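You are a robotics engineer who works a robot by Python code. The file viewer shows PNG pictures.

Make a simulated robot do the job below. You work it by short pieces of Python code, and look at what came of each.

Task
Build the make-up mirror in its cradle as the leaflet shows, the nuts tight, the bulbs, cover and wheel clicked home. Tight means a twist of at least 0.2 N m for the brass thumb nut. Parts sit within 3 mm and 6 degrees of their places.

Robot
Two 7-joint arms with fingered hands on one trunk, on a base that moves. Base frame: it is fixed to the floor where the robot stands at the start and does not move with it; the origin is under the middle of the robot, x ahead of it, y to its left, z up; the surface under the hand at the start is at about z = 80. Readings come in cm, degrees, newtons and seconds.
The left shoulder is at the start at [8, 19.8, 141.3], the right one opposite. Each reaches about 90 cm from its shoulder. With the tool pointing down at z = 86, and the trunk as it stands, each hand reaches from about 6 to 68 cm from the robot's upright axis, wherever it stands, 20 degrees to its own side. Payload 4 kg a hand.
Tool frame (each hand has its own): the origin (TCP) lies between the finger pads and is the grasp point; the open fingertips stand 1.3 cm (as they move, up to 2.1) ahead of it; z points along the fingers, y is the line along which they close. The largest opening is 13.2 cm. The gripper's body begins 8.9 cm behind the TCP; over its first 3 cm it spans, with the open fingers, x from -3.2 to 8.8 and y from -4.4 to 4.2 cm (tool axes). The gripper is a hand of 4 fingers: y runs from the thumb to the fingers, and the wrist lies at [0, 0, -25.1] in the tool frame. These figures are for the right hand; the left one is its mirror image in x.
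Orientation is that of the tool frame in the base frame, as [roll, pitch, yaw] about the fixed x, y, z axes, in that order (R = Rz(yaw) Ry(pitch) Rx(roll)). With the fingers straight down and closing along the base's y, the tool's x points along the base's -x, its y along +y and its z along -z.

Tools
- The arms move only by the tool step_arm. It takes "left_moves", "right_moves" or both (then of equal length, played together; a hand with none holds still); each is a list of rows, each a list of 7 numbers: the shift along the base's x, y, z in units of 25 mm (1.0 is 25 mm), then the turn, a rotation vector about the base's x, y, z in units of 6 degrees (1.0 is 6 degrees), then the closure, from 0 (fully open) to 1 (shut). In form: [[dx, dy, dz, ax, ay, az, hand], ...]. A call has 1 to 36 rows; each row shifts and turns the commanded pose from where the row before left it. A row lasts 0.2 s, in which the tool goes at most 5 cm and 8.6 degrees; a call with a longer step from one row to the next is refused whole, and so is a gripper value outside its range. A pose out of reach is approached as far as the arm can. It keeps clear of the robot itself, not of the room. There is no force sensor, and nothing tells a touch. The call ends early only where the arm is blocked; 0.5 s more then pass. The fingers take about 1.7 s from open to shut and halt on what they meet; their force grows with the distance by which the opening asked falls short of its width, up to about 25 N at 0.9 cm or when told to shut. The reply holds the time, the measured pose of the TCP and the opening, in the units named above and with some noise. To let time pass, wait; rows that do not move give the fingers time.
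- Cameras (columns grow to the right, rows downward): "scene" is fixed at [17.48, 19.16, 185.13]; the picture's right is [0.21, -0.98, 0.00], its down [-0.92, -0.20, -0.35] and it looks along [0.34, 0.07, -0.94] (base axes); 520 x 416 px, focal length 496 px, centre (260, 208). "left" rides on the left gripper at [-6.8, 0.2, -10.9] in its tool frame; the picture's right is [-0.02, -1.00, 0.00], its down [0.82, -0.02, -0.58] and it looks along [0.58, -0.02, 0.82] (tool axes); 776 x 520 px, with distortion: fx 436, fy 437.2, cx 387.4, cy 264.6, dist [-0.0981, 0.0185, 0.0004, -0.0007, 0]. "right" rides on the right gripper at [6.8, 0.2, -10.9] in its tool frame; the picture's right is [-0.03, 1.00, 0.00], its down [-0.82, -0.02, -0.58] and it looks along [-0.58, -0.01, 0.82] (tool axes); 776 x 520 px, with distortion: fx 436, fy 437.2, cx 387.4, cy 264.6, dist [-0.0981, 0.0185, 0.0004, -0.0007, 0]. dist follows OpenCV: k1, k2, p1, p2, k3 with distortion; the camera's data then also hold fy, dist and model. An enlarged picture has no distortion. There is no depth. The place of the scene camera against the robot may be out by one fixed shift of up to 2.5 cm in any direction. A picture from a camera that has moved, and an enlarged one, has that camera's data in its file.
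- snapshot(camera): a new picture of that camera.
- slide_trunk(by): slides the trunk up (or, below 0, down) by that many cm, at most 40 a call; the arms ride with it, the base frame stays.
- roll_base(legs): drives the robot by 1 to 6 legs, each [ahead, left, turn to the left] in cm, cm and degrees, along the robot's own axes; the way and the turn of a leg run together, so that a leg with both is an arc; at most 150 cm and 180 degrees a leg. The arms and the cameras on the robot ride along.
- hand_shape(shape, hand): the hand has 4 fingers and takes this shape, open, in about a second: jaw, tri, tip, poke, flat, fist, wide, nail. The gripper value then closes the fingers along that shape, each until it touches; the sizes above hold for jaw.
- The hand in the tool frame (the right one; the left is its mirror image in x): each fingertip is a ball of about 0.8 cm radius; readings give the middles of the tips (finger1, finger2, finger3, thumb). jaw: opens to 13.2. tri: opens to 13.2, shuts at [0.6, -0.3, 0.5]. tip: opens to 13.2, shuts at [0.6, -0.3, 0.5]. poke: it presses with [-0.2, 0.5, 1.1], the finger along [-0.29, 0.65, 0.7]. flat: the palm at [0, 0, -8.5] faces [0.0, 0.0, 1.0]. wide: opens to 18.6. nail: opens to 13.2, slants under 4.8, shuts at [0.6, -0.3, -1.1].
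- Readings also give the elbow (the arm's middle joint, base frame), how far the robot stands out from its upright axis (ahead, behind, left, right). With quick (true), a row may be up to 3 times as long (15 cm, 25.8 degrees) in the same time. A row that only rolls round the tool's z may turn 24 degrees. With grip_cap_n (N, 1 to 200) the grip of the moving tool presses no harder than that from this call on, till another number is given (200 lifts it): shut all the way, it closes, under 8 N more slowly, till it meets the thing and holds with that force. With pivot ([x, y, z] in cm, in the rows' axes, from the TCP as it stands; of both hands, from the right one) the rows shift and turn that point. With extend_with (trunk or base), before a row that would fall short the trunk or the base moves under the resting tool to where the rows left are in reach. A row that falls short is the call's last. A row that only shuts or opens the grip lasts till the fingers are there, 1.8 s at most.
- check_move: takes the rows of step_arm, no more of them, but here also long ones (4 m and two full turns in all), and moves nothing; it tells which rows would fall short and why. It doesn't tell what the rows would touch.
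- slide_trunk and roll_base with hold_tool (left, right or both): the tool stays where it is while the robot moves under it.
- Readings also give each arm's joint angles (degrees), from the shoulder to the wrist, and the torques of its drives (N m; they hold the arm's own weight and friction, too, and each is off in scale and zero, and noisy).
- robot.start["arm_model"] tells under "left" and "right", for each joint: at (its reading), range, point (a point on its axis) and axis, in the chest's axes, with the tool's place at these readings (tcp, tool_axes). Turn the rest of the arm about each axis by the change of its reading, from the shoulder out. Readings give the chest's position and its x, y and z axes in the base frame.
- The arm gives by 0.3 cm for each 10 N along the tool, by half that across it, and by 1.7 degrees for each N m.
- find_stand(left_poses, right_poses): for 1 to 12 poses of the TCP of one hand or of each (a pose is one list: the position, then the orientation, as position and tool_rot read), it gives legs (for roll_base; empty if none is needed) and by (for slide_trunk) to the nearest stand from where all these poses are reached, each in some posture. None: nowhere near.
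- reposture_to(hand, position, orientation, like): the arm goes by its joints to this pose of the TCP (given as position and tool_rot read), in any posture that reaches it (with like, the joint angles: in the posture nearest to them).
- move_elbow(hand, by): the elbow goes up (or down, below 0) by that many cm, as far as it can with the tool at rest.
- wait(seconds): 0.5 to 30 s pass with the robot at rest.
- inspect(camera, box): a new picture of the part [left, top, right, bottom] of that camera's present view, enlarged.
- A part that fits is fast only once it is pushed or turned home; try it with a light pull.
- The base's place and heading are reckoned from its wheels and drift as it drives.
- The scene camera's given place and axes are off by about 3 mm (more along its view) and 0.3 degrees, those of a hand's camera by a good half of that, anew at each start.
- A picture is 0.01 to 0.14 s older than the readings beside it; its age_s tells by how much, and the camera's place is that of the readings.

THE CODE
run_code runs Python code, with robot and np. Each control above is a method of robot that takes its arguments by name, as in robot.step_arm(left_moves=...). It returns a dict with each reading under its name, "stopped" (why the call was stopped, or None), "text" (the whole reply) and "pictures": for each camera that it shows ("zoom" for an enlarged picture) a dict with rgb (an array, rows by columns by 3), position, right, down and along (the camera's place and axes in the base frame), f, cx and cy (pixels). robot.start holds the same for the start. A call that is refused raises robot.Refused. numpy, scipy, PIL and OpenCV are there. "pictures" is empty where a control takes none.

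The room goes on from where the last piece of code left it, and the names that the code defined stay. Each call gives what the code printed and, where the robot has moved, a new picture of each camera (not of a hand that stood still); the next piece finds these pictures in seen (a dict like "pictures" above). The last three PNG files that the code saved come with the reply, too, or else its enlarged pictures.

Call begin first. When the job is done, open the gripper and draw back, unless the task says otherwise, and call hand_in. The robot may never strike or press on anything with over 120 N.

Request:
begin()

```text
The code runs in /workdir/runs/start0.
time_s: 0.0
left_position: [36.08, 32.64, 100.59]
left_tool_rot: [179.9, -0.1, 179.9]
left_grip_width: 13.21
left_shape: jaw
left_fingertips: [[-1.82, 7.41, 0.49], [1.85, 7.42, 0.54], [1.74, -7.43, 0.45], [-1.86, -7.37, 0.56]]
left_joint angles: [24.8, -38.7, 71.2, 82.6, 65.0, -153.8, 130.2]
left_joint torques: [1.34, 4.83, 11.09, 4.95, -0.19, 0.09, 0.01]
left_elbow: [9.37, 20.52, 115.91]
right_position: [38.56, -5.13, 100.37]
right_tool_rot: [180.0, -0.1, 180.0]
right_grip_width: 13.2
right_shape: jaw
right_fingertips: [[1.67, 7.36, 0.49], [-1.81, 7.4, 0.49], [-1.82, -7.42, 0.5], [1.77, -7.42, 0.52]]
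right_joint angles: [-25.6, -29.8, 67.0, 78.7, 112.6, 156.4, 48.2]
right_joint torques: [-0.47, 5.61, 10.15, 6.46, -0.04, 0.04, -0.07]
right_elbow: [12.21, -17.68, 115.84]
trunk travel left (down, up): [-82.3, 1.7]
robot x, y, heading: [0.26, 0.16, -0.1]
stands out: [45.5, 27.5, 41.0, 30.8]
chest position: [0.16, 0.05, 141.29]
chest axes: [[1.0, 0.0, -0.0011], [0.0, 1.0, -0.0005], [0.0011, 0.0005, 1.0]]
at 0 s; pictures: scene, right, left
```

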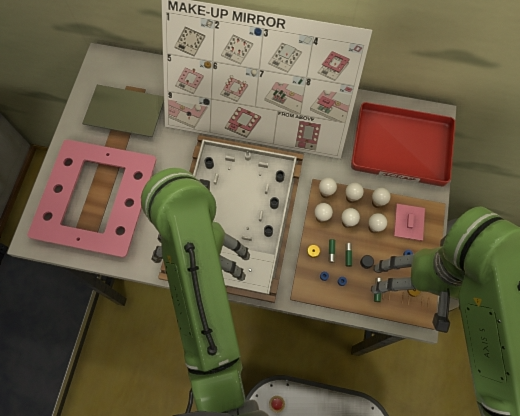

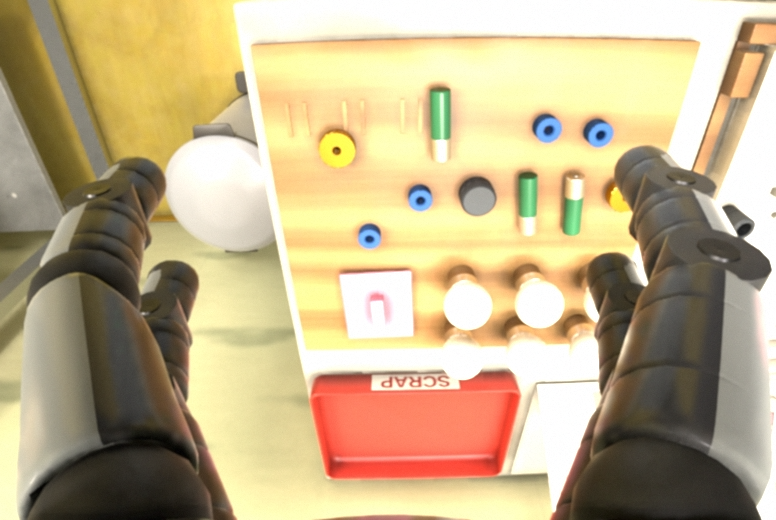

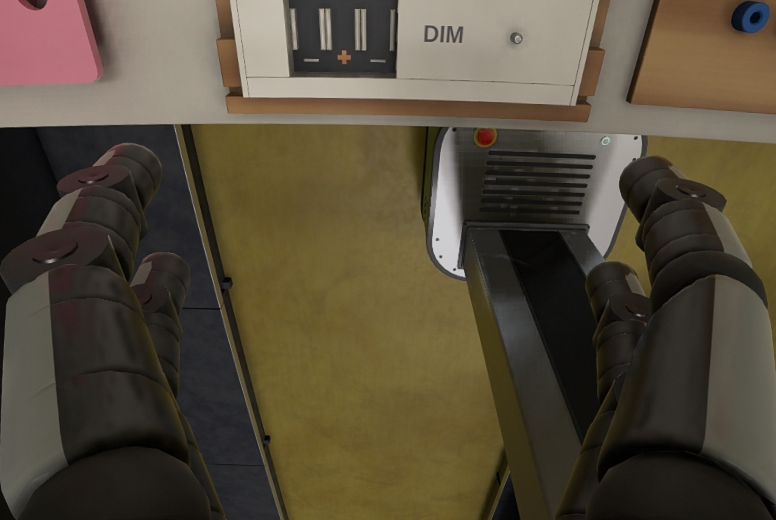

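```python
from PIL import Image
import cv2
def save(p,name,scale=1):
    im=Image.fromarray(p['rgb'] if isinstance(p,dict) else p)
    if scale!=1: im=im.resize((int(im.width*scale),int(im.height*scale)),Image.LANCZOS)
    im.save(name)
r=robot.inspect(camera='scene',box=[160,0,375,165])
print(r['text'])
z=r['pictures']['zoom']; print(z['rgb'].shape, {k:v for k,v in z.items() if k!='rgb'})
save(z,'a.png')
print(robot.start.keys()); print(robot.start['arm_model'])
```

```text
2.42 times; it has an f, cx and cy of its own
(416, 520, 3) {'position': array([ 17.48,  19.16, 185.13]), 'right': array([ 0.2089, -0.9779,  0.    ]), 'down': array([-0.9168, -0.1958, -0.348 ]), 'along': array([ 0.3403,  0.0727, -0.9375]), 'f': 1199.6, 'cx': 241.9, 'cy': 503.1, 'age_s': 0.03}
dict_keys(['stopped', 'text', 'time_s', 'left_position', 'left_tool_rot', 'left_grip_width', 'left_shape', 'left_fingertips', 'left_joint angles', 'left_joint torques', 'left_elbow', 'right_position', 'right_tool_rot', 'right_grip_width', 'right_shape', 'right_fingertips', 'right_joint angles', 'right_joint torques', 'right_elbow', 'trunk travel left (down, up)', 'robot x, y, heading', 'stands out', 'chest position', 'chest axes', 'pictures', 'arm_model'])
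{'left': {'at': [24.78, -38.72, 71.2, 82.61, 64.99, -153.8, 130.22], 'range': [[-107.0, 107.0], [-66.0, 124.0], [-26.0, 95.0], [2.0, 147.0], [-164.0, 164.0], [-164.0, 164.0], [-172.0, 172.0]], 'point': [[7.83, 19.68, 10.04], [7.84, 19.68, 0.03], [-1.68, 15.29, -13.08], [9.28, 20.35, -25.3], [18.69, 24.69, -24.41], [35.74, 32.57, -15.59], [35.76, 32.58, -22.59]], 'axis': [[-0.0011, -0.0005, 1.0], [0.4192, -0.9079, 0.0], [0.4192, -0.9079, 0.0], [0.4192, -0.9079, 0.0], [-0.8218, -0.3794, -0.4251], [-0.5605, -0.6619, 0.4977], [-0.0022, -0.0019, 1.0]], 'slides': [False, False, False, False, False, False, False], 'tcp': [35.8, 32.62, -40.72], 'tool_axes': [[-1.0, 0.0004, -0.0022], [0.0004, 1.0, 0.0019], [0.0022, 0.0019, -1.0]]}, 'right': {'at': [-25.56, -29.78, 67.02, 78.68, 112.62, 156.45, 48.17], 'range': [[-107.0, 107.0], [-66.0, 124.0], [-26.0, 95.0], [2.0, 147.0], [-164.0, 164.0], [-164.0, 164.0], [-172.0, 172.0]], 'point': [[7.83, -19.83, 10.02], [7.84, -19.82, 0.01], [0.33, -23.41, -14.57], [12.1, -17.79, -25.75], [21.44, -13.32, -24.71], [38.27, -5.27, -15.61], [38.27, -5.27, -22.61]], 'axis': [[0.0011, 0.0005, -1.0], [0.4314, -0.9021, 0.0001], [0.4314, -0.9021, 0.0001], [0.4314, -0.9021, 0.0001], [0.8109, 0.3878, 0.4383], [0.5779, 0.6456, -0.4992], [0.0012, 0.0005, -1.0]], 'slides': [False, False, False, False, False, False, False], 'tcp': [38.29, -5.26, -40.75], 'tool_axes': [[-1.0, -0.0001, -0.0011], [-0.0001, 1.0, 0.0004], [0.0012, 0.0005, -1.0]]}}
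at 0 s; pictures: a.png
```

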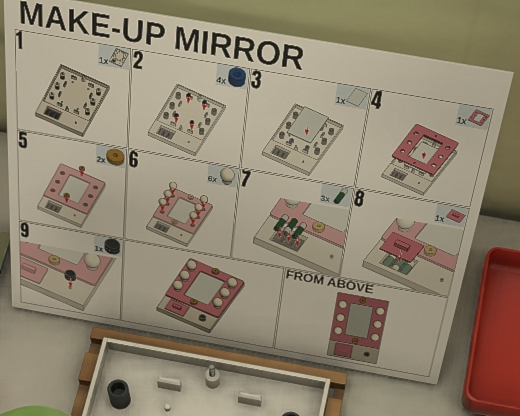

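```python
def zoom(cam,box,name=None,scale=1):
    r=robot.inspect(camera=cam,box=[int(b) for b in box])
    z=r['pictures']['zoom']
    if name: save(z,name,scale)
    return z
def rect(cam,box):
    return zoom(cam,box)['rgb']
a=rect('scene',[160,8,247,78]);b=rect('scene',[205,14,292,84]);c=rect('scene',[255,22,342,92]);d=rect('scene',[290,30,377,100])
save(np.vstack([np.hstack([a,b]),np.hstack([c,d])]),'a.png',1.5)
a=rect('scene',[160,50,247,120]);b=rect('scene',[205,58,292,128]);c=rect('scene',[245,62,332,132]);d=rect('scene',[290,70,377,140])
save(np.vstack([np.hstack([a,b]),np.hstack([c,d])]),'b.png',1.5)
a=rect('scene',[160,85,247,155]);b=rect('scene',[205,90,292,160]);c=rect('scene',[265,95,352,165]);d=rect('scene',[290,70,377,140])
save(np.vstack([np.hstack([a,b]),np.hstack([c,d])]),'c.png',1.5)
```

```text
at 0 s; pictures: a.png, b.png, c.png
```

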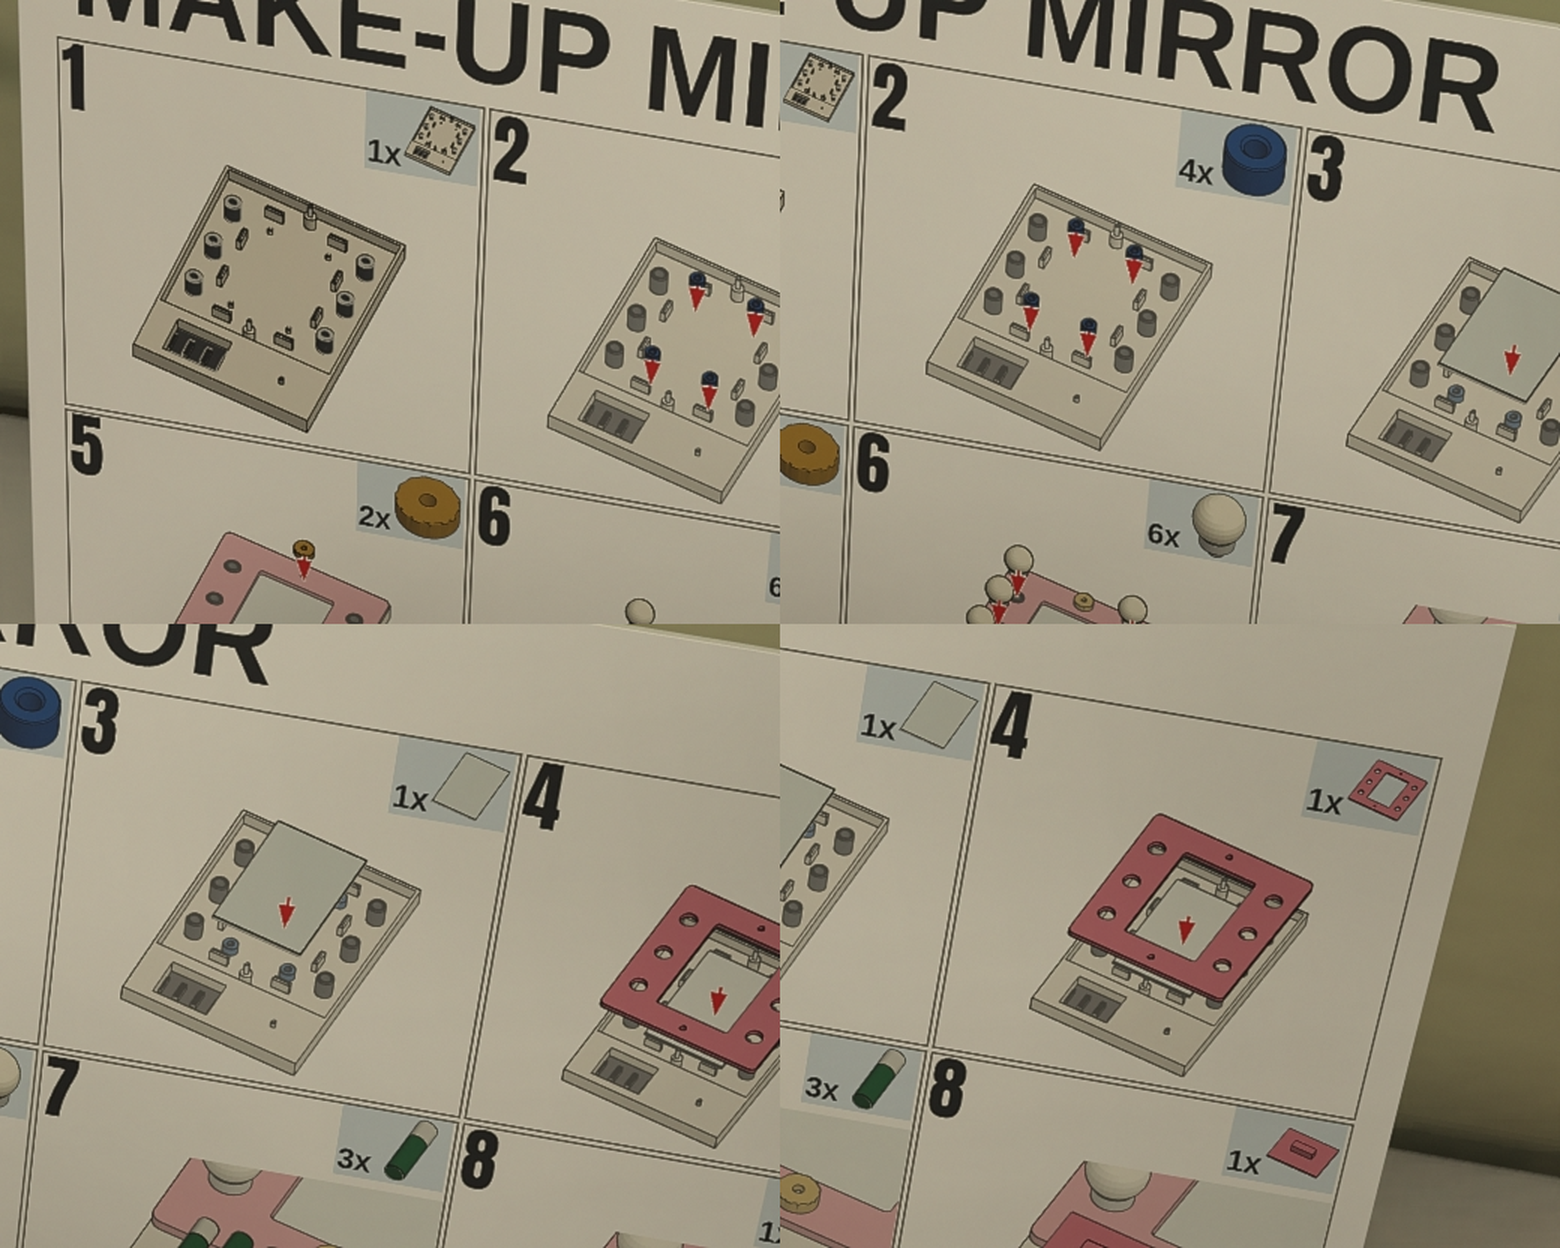

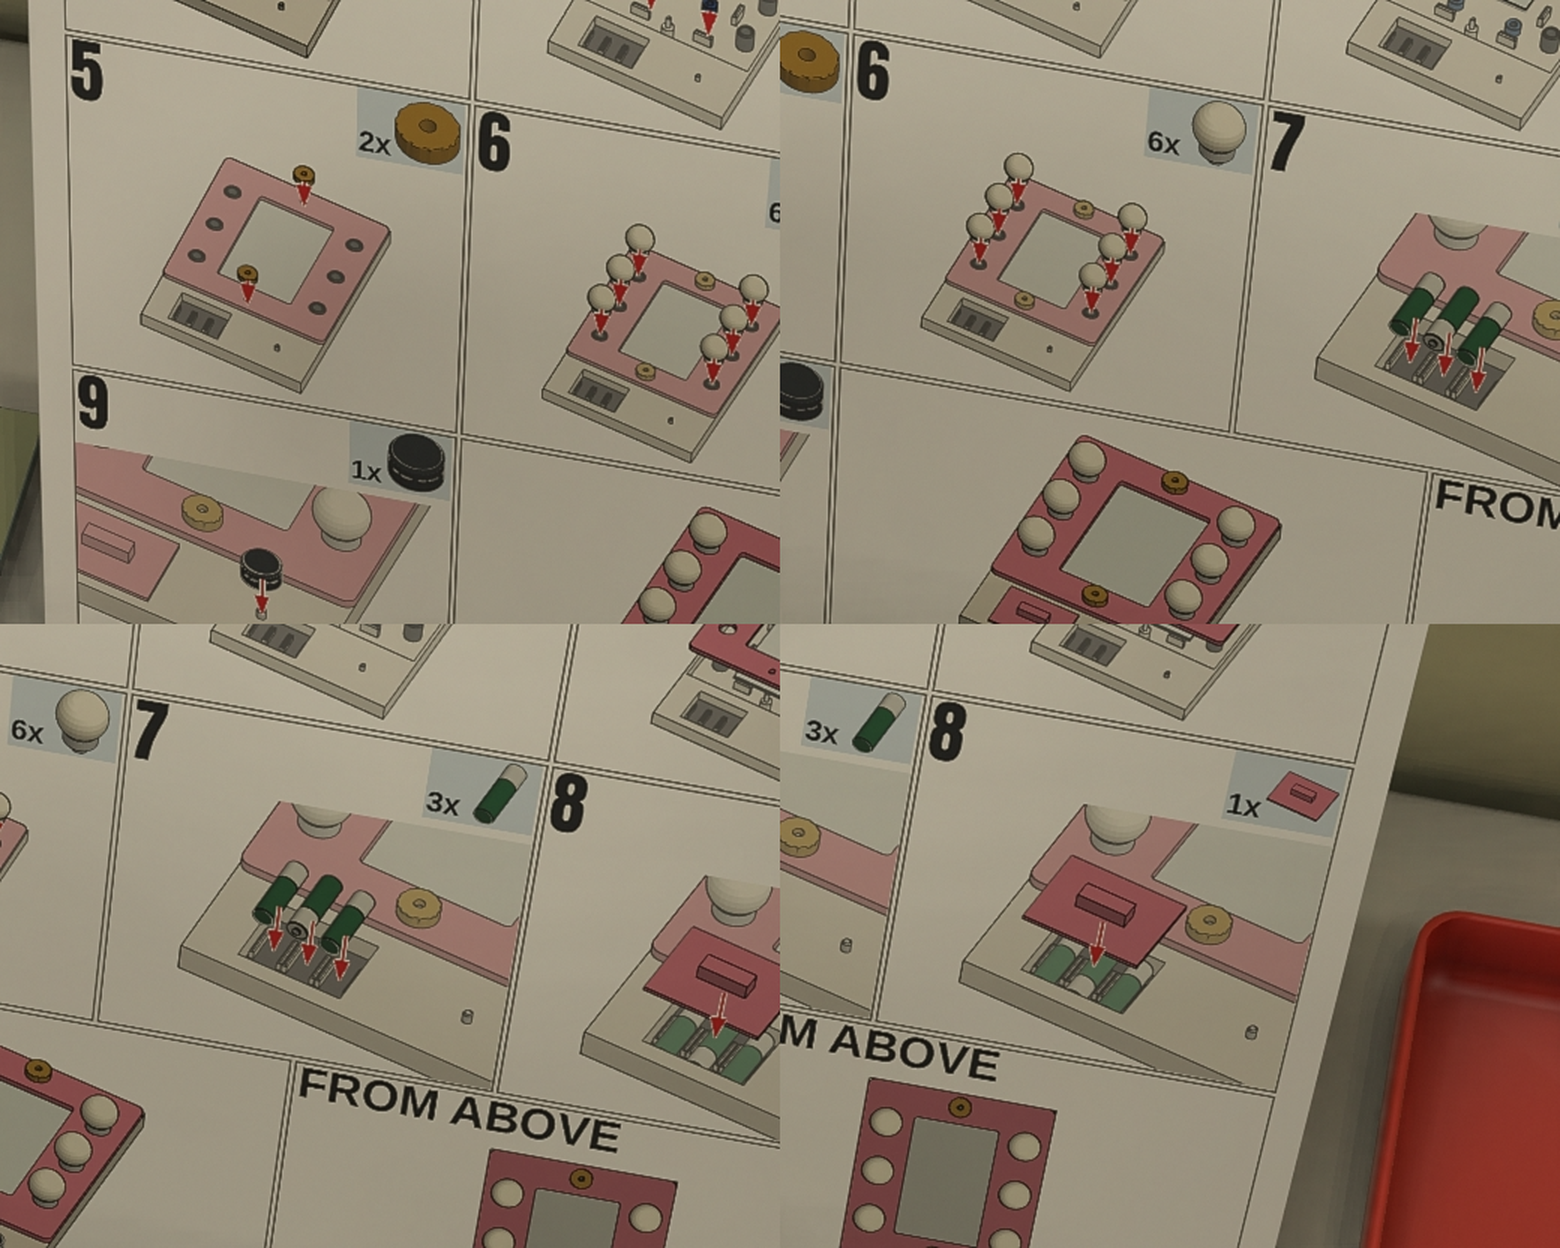

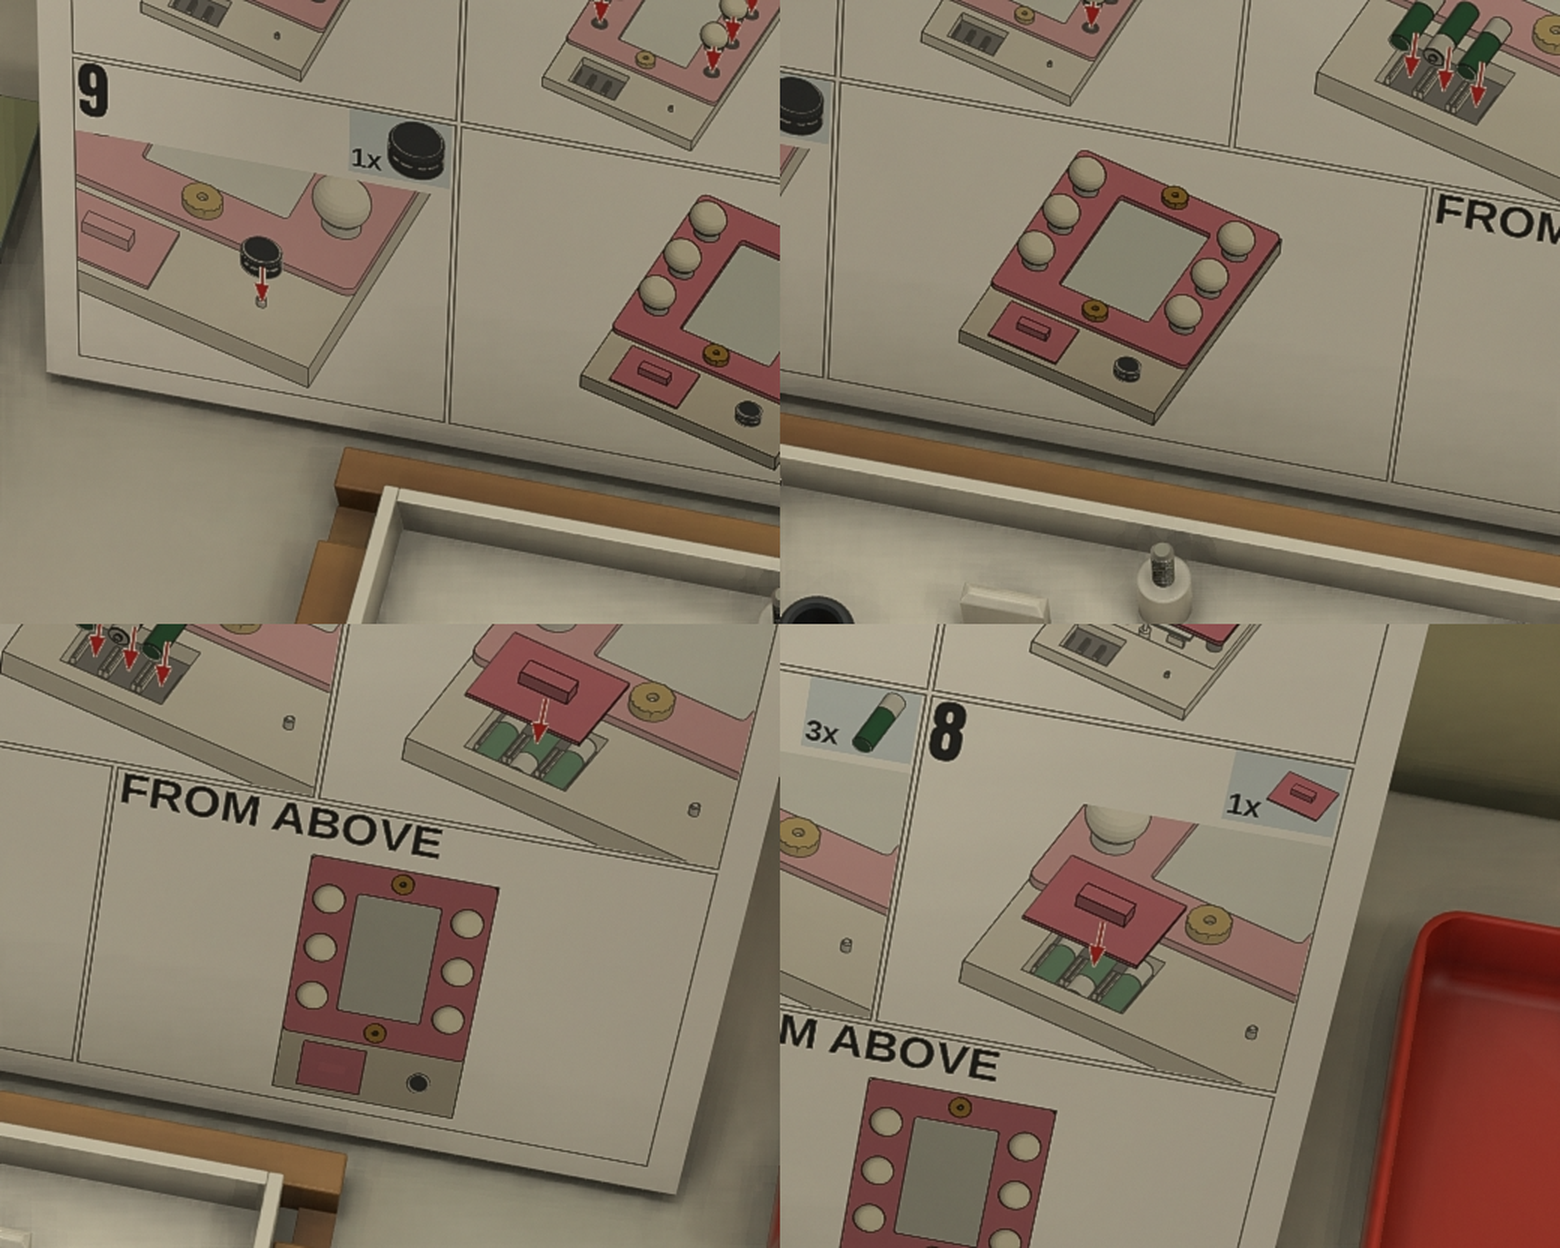

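```python
zoom('scene',[285,165,455,335],'a.png',2)
zoom('scene',[20,70,200,270],'b.png',2)
zoom('scene',[170,130,320,310],'c.png',2)
```

```text
at 0 s; pictures: a.png, b.png, c.png
```

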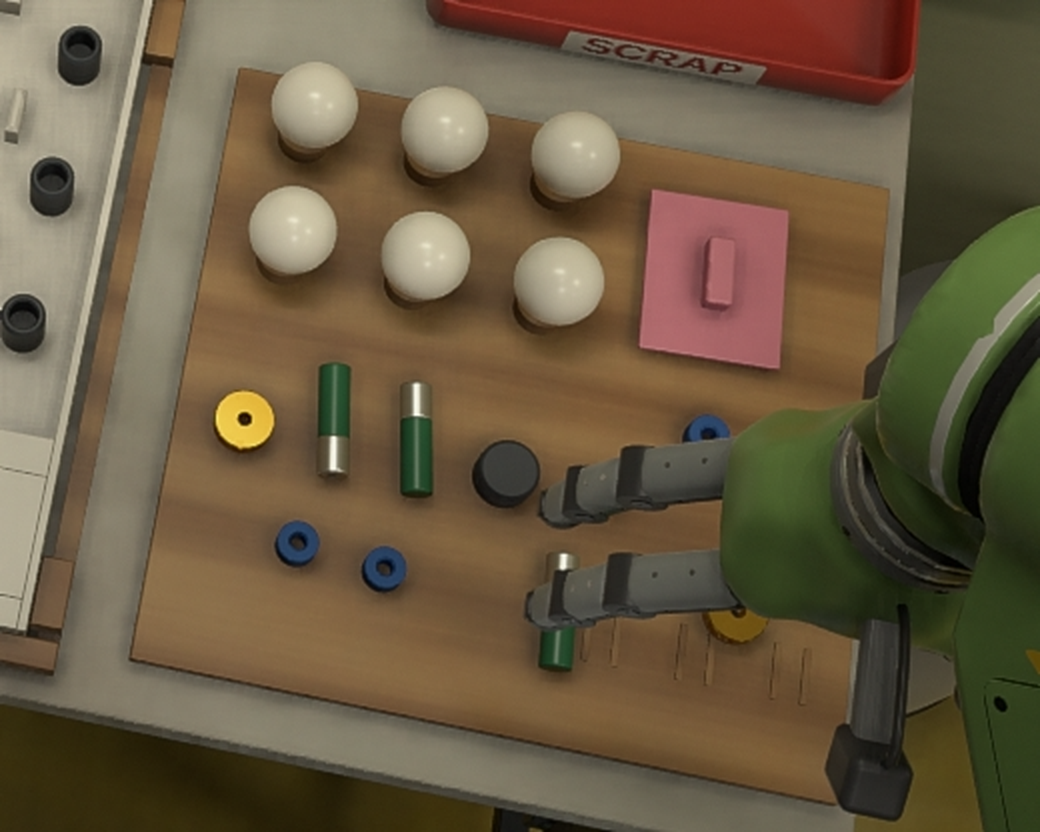

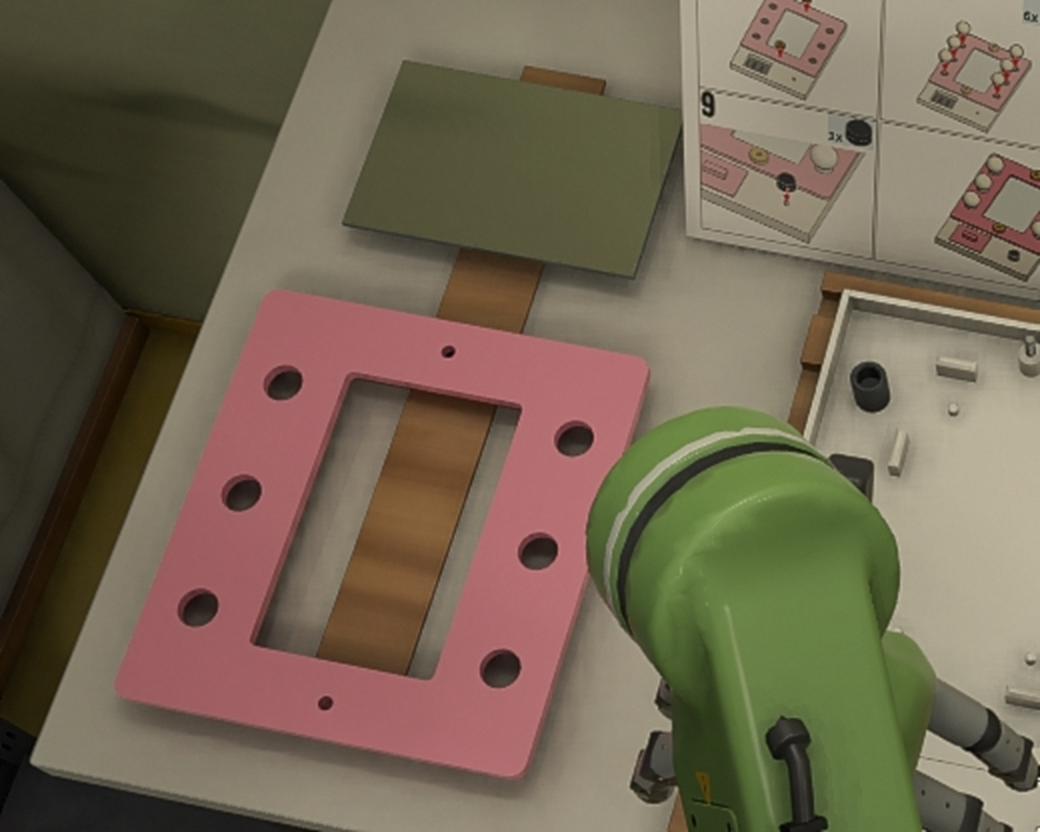

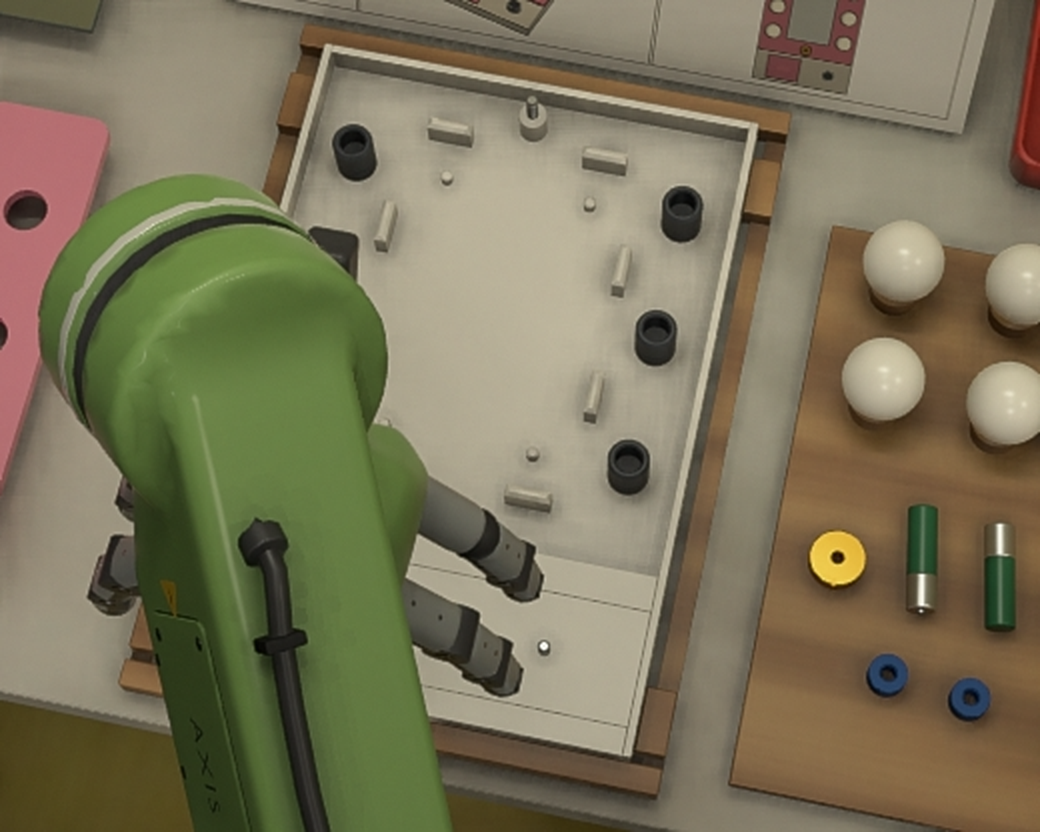

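```python
from scipy.spatial.transform import Rotation as Rot
np.set_printoptions(precision=2,suppress=True,linewidth=160)
def Rrpy(rpy): return Rot.from_euler('xyz',rpy,degrees=True).as_matrix()
def ray(p,uv):
    u,v=uv
    if 'dist' in p and p['dist'] is not None:
        K=np.array([[p['f'],0,p['cx']],[0,p.get('fy',p['f']),p['cy']],[0,0,1.]])
        xy=cv2.undistortPointsIter(np.array([[[u,v]]],float),K,np.array(p['dist'],float),None,None,(3,50,1e-10))[0,0]
    else:
        xy=[(u-p['cx'])/p['f'],(v-p['cy'])/p.get('fy',p['f'])]
    d=np.array(p['along'])+xy[0]*np.array(p['right'])+xy[1]*np.array(p['down'])
    return np.array(p['position'],float),d/np.linalg.norm(d)
def onz(p,uv,z):
    o,d=ray(p,uv); return o+d*(z-o[2])/d[2]
def proj(p,X):
    X=np.atleast_2d(X)-np.array(p['position'])
    c=np.stack([X@np.array(p['right']),X@np.array(p['down']),X@np.array(p['along'])],1)
    x=c[:,0]/c[:,2];y=c[:,1]/c[:,2]
    if 'dist' in p and p['dist'] is not None:
        k1,k2,p1,p2,k3=p['dist'];r2=x*x+y*y;s=1+k1*r2+k2*r2*r2+k3*r2**3
        x,y=x*s+2*p1*x*y+p2*(r2+2*x*x),y*s+p1*(r2+2*y*y)+2*p2*x*y
    o=np.stack([p['cx']+p['f']*x,p['cy']+p.get('fy',p['f'])*y],1)
    return o[0] if len(o)==1 else o
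def tri(obs):
    A=np.zeros((3,3));b=np.zeros(3)
    for p,uv in obs:
        o,d=ray(p,uv);M=np.eye(3)-np.outer(d,d);A+=M;b+=M@o
    X=np.linalg.solve(A,b)
    return X,[np.round(proj(p,X)-uv,1) for p,uv in obs]
S=robot.start['pictures']
for k in S: print(k,{a:b for a,b in S[k].items() if a!='rgb'})
sc=S['scene']
for n,uv,z in [('shellFL',(200,138),83),('shellFR',(296,158),83),('shellNR',(270,294),83),('frameFL',(55,140),82),('frameFR',(156,156),82),('frameNR',(126,257),82),('frameNL',(28,236),82),('glassFL',(97,85),82),('glassFR',(163,96),82),('glassNR',(152,137),82),('glassNL',(82,124),82),('nut1',(314,251),81),('sp1',(325,276),81),('sp2',(342,281),81),('wheel',(367,262),82),('bulb1',(328,186),85),('cover',(410,222),81),('leafletBL',(165,127),80),('leafletBR',(341,158),80),('tableNL',(7,254),80),('tableNR',(437,342),80)]:
    print(n,onz(sc,uv,z))
```

```text
scene {'position': array([ 17.48,  19.16, 185.13]), 'right': array([ 0.21, -0.98,  0.  ]), 'down': array([-0.92, -0.2 , -0.35]), 'along': array([ 0.34,  0.07, -0.94]), 'f': 496.0, 'cx': 260.0, 'cy': 208.0, 'age_s': 0.03}
right {'position': array([ 31.67,  -4.95, 111.35]), 'right': array([ 0.03,  1.  , -0.  ]), 'down': array([ 0.82, -0.02,  0.58]), 'along': array([ 0.58, -0.01, -0.82]), 'f': 436.0, 'cx': 387.4, 'cy': 264.6, 'fy': 437.2, 'dist': array([-0.1 ,  0.02,  0.  , -0.  ,  0.  ]), 'model': 'radial', 'age_s': 0.032}
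left {'position': array([ 43.02,  32.84, 111.47]), 'right': array([ 0.02, -1.  , -0.  ]), 'down': array([-0.82, -0.02,  0.58]), 'along': array([-0.58, -0.01, -0.82]), 'f': 436.0, 'cx': 387.4, 'cy': 264.6, 'fy': 437.2, 'dist': array([-0.1 ,  0.02,  0.  , -0.  ,  0.  ]), 'model': 'radial', 'age_s': 0.024}
shellFL [68.57 44.29 83.  ]
shellFR [68.17 21.59 83.  ]
shellNR [36.47 21.11 83.  ]
frameFL [61.48 77.54 82.  ]
frameFR [62.42 53.3  82.  ]
frameNR [37.99 52.86 82.  ]
frameNL [38.04 75.09 82.  ]
glassFL [77.94 72.79 82.  ]
glassFR [78.29 56.16 82.  ]
glassNR [66.98 55.6  82.  ]
glassNL [66.85 72.78 82.  ]
nut1 [47.99 13.7  81.  ]
sp1 [43.06 10.46 81.  ]
sp2 [42.75  6.75 81.  ]
wheel [47.67  2.29 82.  ]
bulb1 [61.96 13.44 85.  ]
cover [58.99 -5.96 81.  ]
leafletBL [71.2  54.01 80.  ]
leafletBR [71.87 11.32 80.  ]
tableNL [33.6  79.15 80.  ]
tableNR [ 34.52 -14.39  80.  ]
at 0 s; pictures: none, as the robot has not moved
```

```python
import time
r=robot.snapshot(camera='right'); print(r.keys()); print(r['text'])
for uv,z in [((110,300),0),((125,302),0),((355,350),0),((400,338),0),((247,390),25),((300,380),25),((385,410),25)]: print(uv,onz(sc,uv,z))
D=[180,0,180]
print(robot.find_stand(left_poses=[[73,64,83]+D,[50,56,83]+D,[52,33,83]+D,[66,33,86]+D],right_poses=[[42,-12,82]+D,[62,-6,82]+D,[66,33,86]+D,[63,42,86]+D,[40,38,85]+D])['text'])
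```

```text
dict_keys(['stopped', 'text', 'taken', 'pictures'])
taken
(110, 300) [37.26 80.52 -0.  ]
(125, 302) [37.72 74.83  0.  ]
(355, 350) [ 38.51 -11.3    0.  ]
(400, 338) [ 46.09 -26.67   0.  ]
(247, 390) [17.24 23.14 25.  ]
(300, 380) [23.42  7.95 25.  ]
(385, 410) [ 20.38 -18.45  25.  ]
legs: [[22.5, 30.0, 0.0]]
by: -10.0
at 0 s; pictures: scene
```

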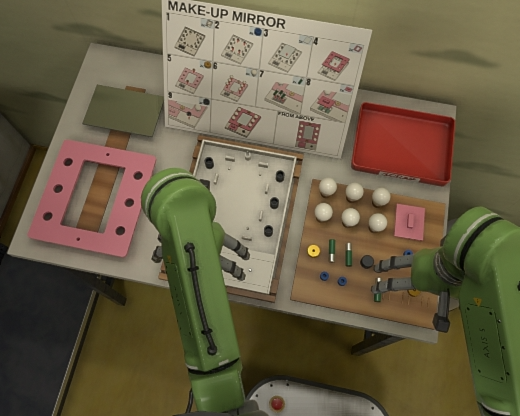

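```python
last={}
def upd(r):
    global last
    if 'left_position' in r: last=r
    return r
def pose(h,r=None):
    r=r or last
    return np.array(r[h+'_position'],float),Rrpy(r[h+'_tool_rot'])
def show(r=None,hs=('left','right')):
    r=r or last
    for h in hs: print(h,r[h+'_position'],r[h+'_tool_rot'],'w',r[h+'_grip_width'],'q',r[h+'_joint angles'])
    print('t',r['time_s'],'stopped',r['stopped'])
r=upd(robot.roll_base(legs=[[0,28,0],[11,0,0]]))
print(r['text'])
```

```text
time_s: 3.6
left_position: [47.19, 59.99, 100.35]
left_tool_rot: [-180.0, -0.2, 179.8]
left_grip_width: 13.21
left_shape: jaw
left_fingertips: [[-1.82, 7.41, 0.49], [1.85, 7.42, 0.54], [1.74, -7.43, 0.45], [-1.86, -7.37, 0.56]]
left_joint angles: [24.8, -38.9, 71.4, 82.6, 65.1, -153.9, 130.3]
left_joint torques: [1.62, 4.38, 11.33, 5.04, -0.14, 0.04, -0.06]
left_elbow: [20.48, 47.77, 115.97]
right_position: [49.45, 22.19, 100.34]
right_tool_rot: [-179.9, -0.4, 179.8]
right_grip_width: 13.2
right_shape: jaw
right_fingertips: [[1.67, 7.36, 0.49], [-1.81, 7.4, 0.49], [-1.82, -7.42, 0.5], [1.77, -7.42, 0.52]]
right_joint angles: [-25.6, -30.0, 67.2, 78.7, 112.5, 156.6, 48.1]
right_joint torques: [-0.73, 5.09, 10.37, 6.57, -0.16, 0.14, -0.04]
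right_elbow: [22.6, 9.65, 115.51]
trunk travel left (down, up): [-82.3, 1.7]
robot x, y, heading: [10.52, 27.26, -0.3]
stands out: [45.7, 27.5, 41.0, 30.9]
chest position: [11.37, 27.49, 141.26]
chest axes: [[1.0, -0.003, -0.0036], [0.003, 1.0, -0.0005], [0.0036, 0.0005, 1.0]]
at 4 s; pictures: scene, right, left
```

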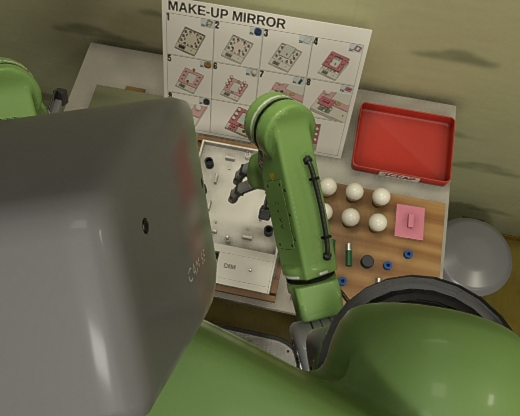

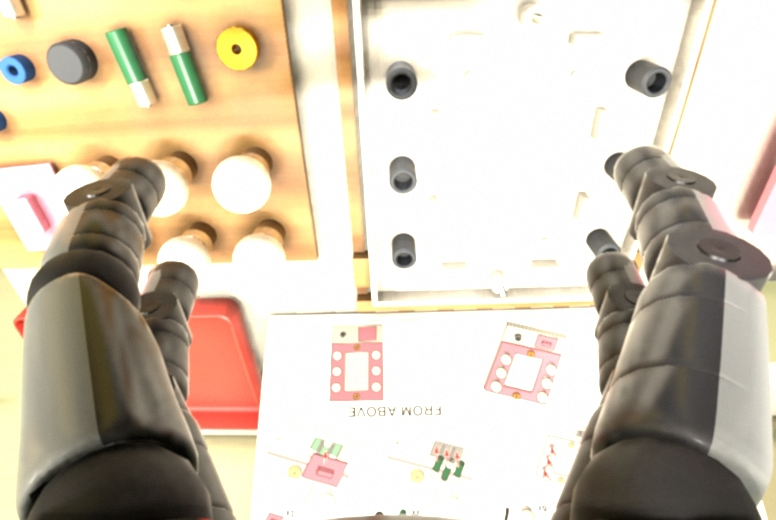

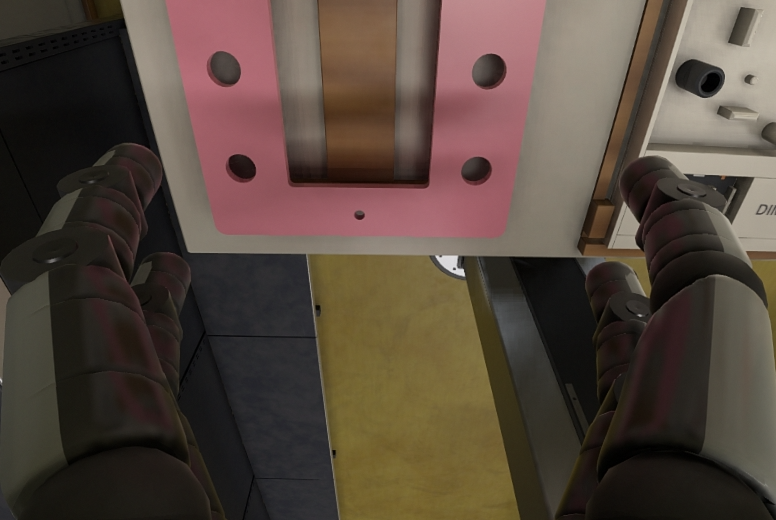

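```python
r=upd(robot.slide_trunk(by=-10,hold_tool='both')); show()
P=[];A=[]
for i in range(12):
    r=robot.snapshot(camera='left'); p=r['pictures']['left']; P.append(p['position']);A.append(np.r_[p['along'],p['right']])
np.set_printoptions(precision=4)
print(np.array(P),np.std(P,0),np.std(A,0))
P=[]
for i in range(6):
    r=upd(robot.wait(seconds=0.5)); P.append(r['left_position']+r['left_tool_rot']+r['right_position'])
print(np.array(P))
np.set_printoptions(precision=2)
```

```text
left [46.83, 60.07, 100.46] [-180.0, -0.1, 179.8] w 13.21 q [24.8, -38.5, 71.8, 82.8, 67.7, -156.9, 132.9]
right [49.26, 22.17, 100.42] [-179.9, -0.1, 179.8] w 13.2 q [-25.5, -29.5, 67.3, 79.1, 109.5, 159.9, 45.0]
t 5.5 stopped None
[[ 53.76  60.17 111.37]
 [ 53.76  60.17 111.37]
 [ 53.76  60.17 111.37]
 [ 53.76  60.17 111.37]
 [ 53.76  60.17 111.37]
 [ 53.76  60.17 111.37]
 [ 53.76  60.17 111.37]
 [ 53.76  60.17 111.37]
 [ 53.76  60.17 111.37]
 [ 53.76  60.17 111.37]
 [ 53.76  60.17 111.37]
 [ 53.76  60.17 111.37]] [0. 0. 0.] [0. 0. 0. 0. 0. 0.]
[[  46.82   60.07  100.47 -180.     -0.1   179.8    49.25   22.17  100.43]
 [  46.82   60.07  100.46 -180.     -0.1   179.8    49.26   22.17  100.42]
 [  46.82   60.07  100.46 -180.     -0.1   179.8    49.26   22.17  100.42]
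 [  46.83   60.07  100.46 -180.     -0.1   179.8    49.26   22.17  100.42]
 [  46.82   60.07  100.46 -180.     -0.1   179.8    49.26   22.17  100.42]
 [  46.83   60.07  100.46 -180.     -0.1   179.8    49.26   22.17  100.42]]
at 9 s; pictures: scene
```

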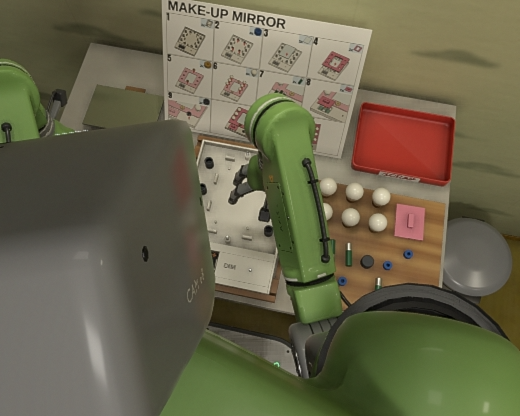

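```python
print(last['text'])
AM=robot.start['arm_model']
def fk(h,q,full=False):
    m=AM[h]; R=np.eye(3);t=np.zeros(3);pts=[]
    for i in range(7):
        a=np.array(m['axis'][i]);a=a/np.linalg.norm(a);p=np.array(m['point'][i])
        pts.append(R@p+t)
        Ri=Rot.from_rotvec(a*np.radians(q[i]-m['at'][i])).as_matrix()
        t=R@(p-Ri@p)+t;R=R@Ri
    pos=R@np.array(m['tcp'])+t;Rt=R@np.array(m['tool_axes']).T
    C=np.array(last['chest axes']).T;c=np.array(last['chest position'])
    if full: return C@pos+c,C@Rt,np.array(pts)@C.T+c
    return C@pos+c,C@Rt
for h in('left','right'): print(fk(h,last[h+'_joint angles'],True))
```

```text
time_s: 8.6
left_position: [46.83, 60.07, 100.46]
left_tool_rot: [-180.0, -0.1, 179.8]
left_grip_width: 13.21
left_shape: jaw
left_fingertips: [[-1.82, 7.41, 0.49], [1.85, 7.42, 0.54], [1.74, -7.43, 0.45], [-1.86, -7.37, 0.56]]
left_joint angles: [24.8, -38.5, 71.8, 82.8, 67.7, -156.9, 132.9]
left_joint torques: [1.23, 4.7, 11.17, 4.93, -0.2, 0.12, -0.02]
left_elbow: [20.64, 47.68, 115.3]
right_position: [49.26, 22.17, 100.42]
right_tool_rot: [-179.9, -0.1, 179.8]
right_grip_width: 13.2
right_shape: jaw
right_fingertips: [[1.67, 7.36, 0.49], [-1.81, 7.4, 0.49], [-1.82, -7.42, 0.5], [1.77, -7.42, 0.52]]
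right_joint angles: [-25.5, -29.5, 67.3, 79.1, 109.5, 159.9, 45.0]
right_joint torques: [-0.34, 5.44, 10.16, 6.38, -0.07, 0.04, -0.07]
right_elbow: [22.98, 9.7, 115.07]
trunk travel left (down, up): [-81.7, 2.3]
robot x, y, heading: [10.48, 27.26, -0.3]
stands out: [45.5, 27.5, 41.1, 30.8]
chest position: [10.82, 27.55, 140.75]
chest axes: [[1.0, -0.0029, -0.0012], [0.0029, 1.0, -0.0005], [0.0012, 0.0005, 1.0]]
(array([ 46.68,  60.07, 100.62]), array([[-1.,  0., -0.],
       [ 0.,  1.,  0.],
       [ 0.,  0., -1.]]), array([[ 18.72,  47.21, 150.77],
       [ 18.72,  47.21, 140.76],
       [  9.22,  42.86, 127.62],
       [ 20.33,  47.95, 115.56],
       [ 29.74,  52.26, 116.62],
       [ 46.68,  60.04, 125.75],
       [ 46.68,  60.04, 118.75]]))
(array([ 49.03,  22.11, 100.54]), array([[-1.,  0., -0.],
       [ 0.,  1., -0.],
       [ 0., -0., -1.]]), array([[ 18.6 ,   7.7 , 150.77],
       [ 18.6 ,   7.71, 140.76],
       [ 11.13,   4.17, 126.15],
       [ 23.  ,   9.78, 115.08],
       [ 32.34,  14.21, 116.29],
       [ 49.07,  22.13, 125.68],
       [ 49.06,  22.12, 118.68]]))
at 9 s; pictures: none, as the robot has not moved
```

```python
G={'left':0.0,'right':0.0}
R0=np.diag([-1.,1,-1])
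def Rz(a): return Rot.from_euler('z',a,degrees=True).as_matrix()
def Ry(a): return Rot.from_euler('y',a,degrees=True).as_matrix()
def Rx(a): return Rot.from_euler('x',a,degrees=True).as_matrix()
def down(yaw=0): return Rz(yaw)@R0
def rows_for(h,pos=None,R=None,g=None,step=2.5,astep=6,n=None,frm=None,rv=None):
    p0,Rc=frm or pose(h)
    d=np.zeros(3) if pos is None else np.array(pos,float)-p0
    if rv is None: rv=np.zeros(3) if R is None else np.degrees(Rot.from_matrix(R@Rc.T).as_rotvec())
    rv=np.array(rv,float)
    if n is None: n=max(1,int(np.ceil(np.linalg.norm(d)/step-1e-6)),int(np.ceil(np.linalg.norm(rv)/astep-1e-6)))
    g=G[h] if g is None else g
    return [list(map(float,np.r_[d/n/2.5,rv/n/6,g])) for i in range(n)]
def run(h,rows,**kw):
    r=None
    for i in range(0,len(rows),36):
        r=upd(robot.step_arm(**{h+'_moves':rows[i:i+36]},**kw))
        G[h]=rows[i:i+36][-1][6]
        if r['stopped']: print('STOPPED',h,r['stopped']);break
    return r
def go(h,pos=None,R=None,g=None,step=2.5,astep=6,rv=None,**kw):
    r=run(h,rows_for(h,pos,R,g,step,astep,rv=rv),**kw)
    if pos is not None:
        e=np.linalg.norm(pose(h)[0]-pos)
        if e>0.3: print('OFF',h,round(e,2),pose(h)[0],'wanted',np.array(pos))
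    return r
def rel(h,d,g=None,step=2.5,rv=(0,0,0),astep=6,**kw):
    return run(h,rows_for(h,pose(h)[0]+np.array(d,float),None,g,step,astep,rv=rv),**kw)
def chk(h,pos,R=None,rv=None):
    return robot.check_move(**{h+'_moves':rows_for(h,pos,R,rv=rv,step=4,astep=8)})['text']
def snap(h):
    p=robot.snapshot(camera=h)['pictures'][h]
    return p
print(chk('right',[50,-5,99],down()))
print(chk('left',[56,33,97],down()))
r=go('right',[50,-5,99],down()); print(r['text'][-200:])
r=go('left',[58,35,97],down()); show()
```

```text
every row is in reach
right fingertips at the last pose, as now bent (base frame): [[48.1, 2.3, 98.6], [51.7, 2.3, 98.6], [51.8, -12.5, 98.6], [48.2, -12.5, 98.6]]
every row is in reach
left fingertips at the last pose, as now bent (base frame): [[57.8, 40.4, 96.6], [54.2, 40.4, 96.6], [54.2, 25.6, 96.6], [57.8, 25.6, 96.6]]
OFF right 0.32 [49.78 -4.99 99.23] wanted [50 -5 99]
bot x, y, heading: [10.48, 27.26, -0.3]
stands out: [45.5, 27.5, 41.0, 40.6]
chest position: [10.93, 27.42, 141.11]
chest axes: [[1.0, -0.0029, -0.0011], [0.0029, 1.0, 0.0001], [0.0011, -0.0001, 1.0]]
OFF left 0.38 [57.74 34.97 97.27] wanted [58 35 97]
left [57.74, 34.97, 97.27] [179.9, -0.1, 179.8] w 13.21 q [-17.2, -17.6, 69.2, 53.9, 49.3, -133.5, 156.6]
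right [50.02, -4.98, 99.18] [180.0, -0.1, 179.8] w 13.2 q [22.0, -32.4, 69.1, 76.0, 119.6, 148.2, 7.7]
t 15.4 stopped None
at 15 s; pictures: scene, right, left
```

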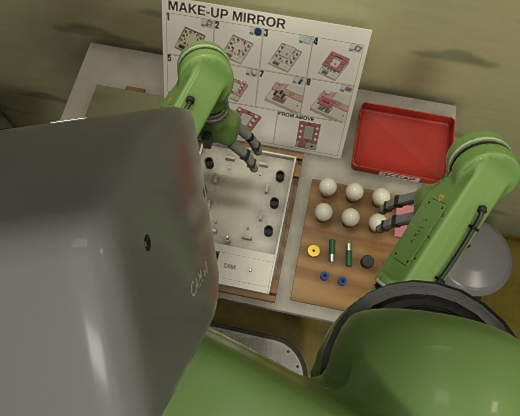

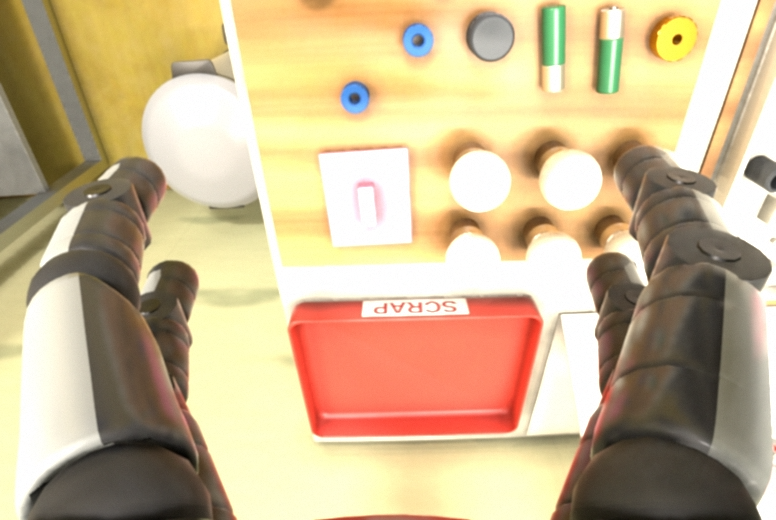

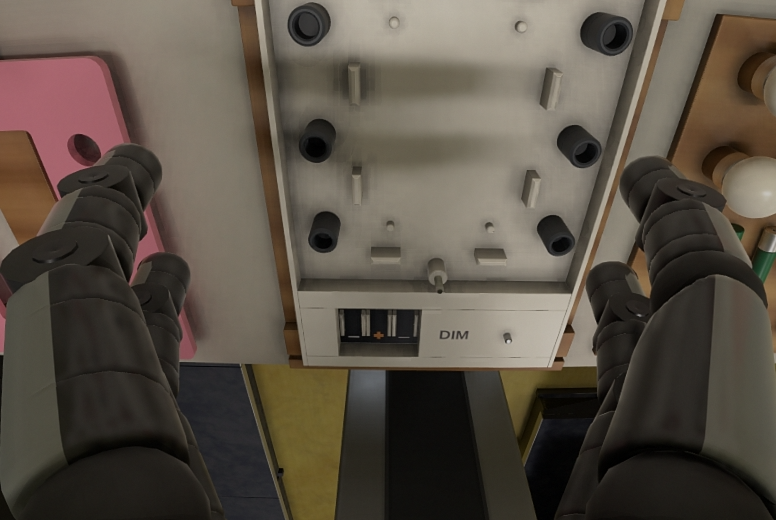

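```python
r=upd(robot.wait(seconds=1)); show()
t=time.time()
zoom('left',[270,0,500,154],'a.png',1.5)
print(time.time()-t)
zoom('left',[290,190,590,390],'b.png',1.5)
z=zoom('left',[320,280,450,367],'c.png',1.5)
print({a:b for a,b in z.items() if a!='rgb'},z['rgb'].shape)
```

```text
left [57.71, 34.99, 97.28] [179.9, -0.1, 179.8] w 13.21 q [-17.2, -17.7, 69.2, 53.9, 49.3, -133.6, 156.6]
right [50.0, -4.97, 99.2] [180.0, -0.1, 179.8] w 13.2 q [22.0, -32.4, 69.1, 76.0, 119.6, 148.2, 7.7]
t 16.4 stopped None
1.542109489440918
{'position': array([ 64.65,  35.15, 108.27]), 'right': array([ 0.02, -1.  , -0.  ]), 'down': array([-0.82, -0.02,  0.58]), 'along': array([-0.58, -0.01, -0.82]), 'f': 2583.8, 'cx': 402.3, 'cy': -90.8, 'age_s': 0.031} (519, 776, 3)
at 16 s; pictures: scene, a.png, b.png, c.png
```

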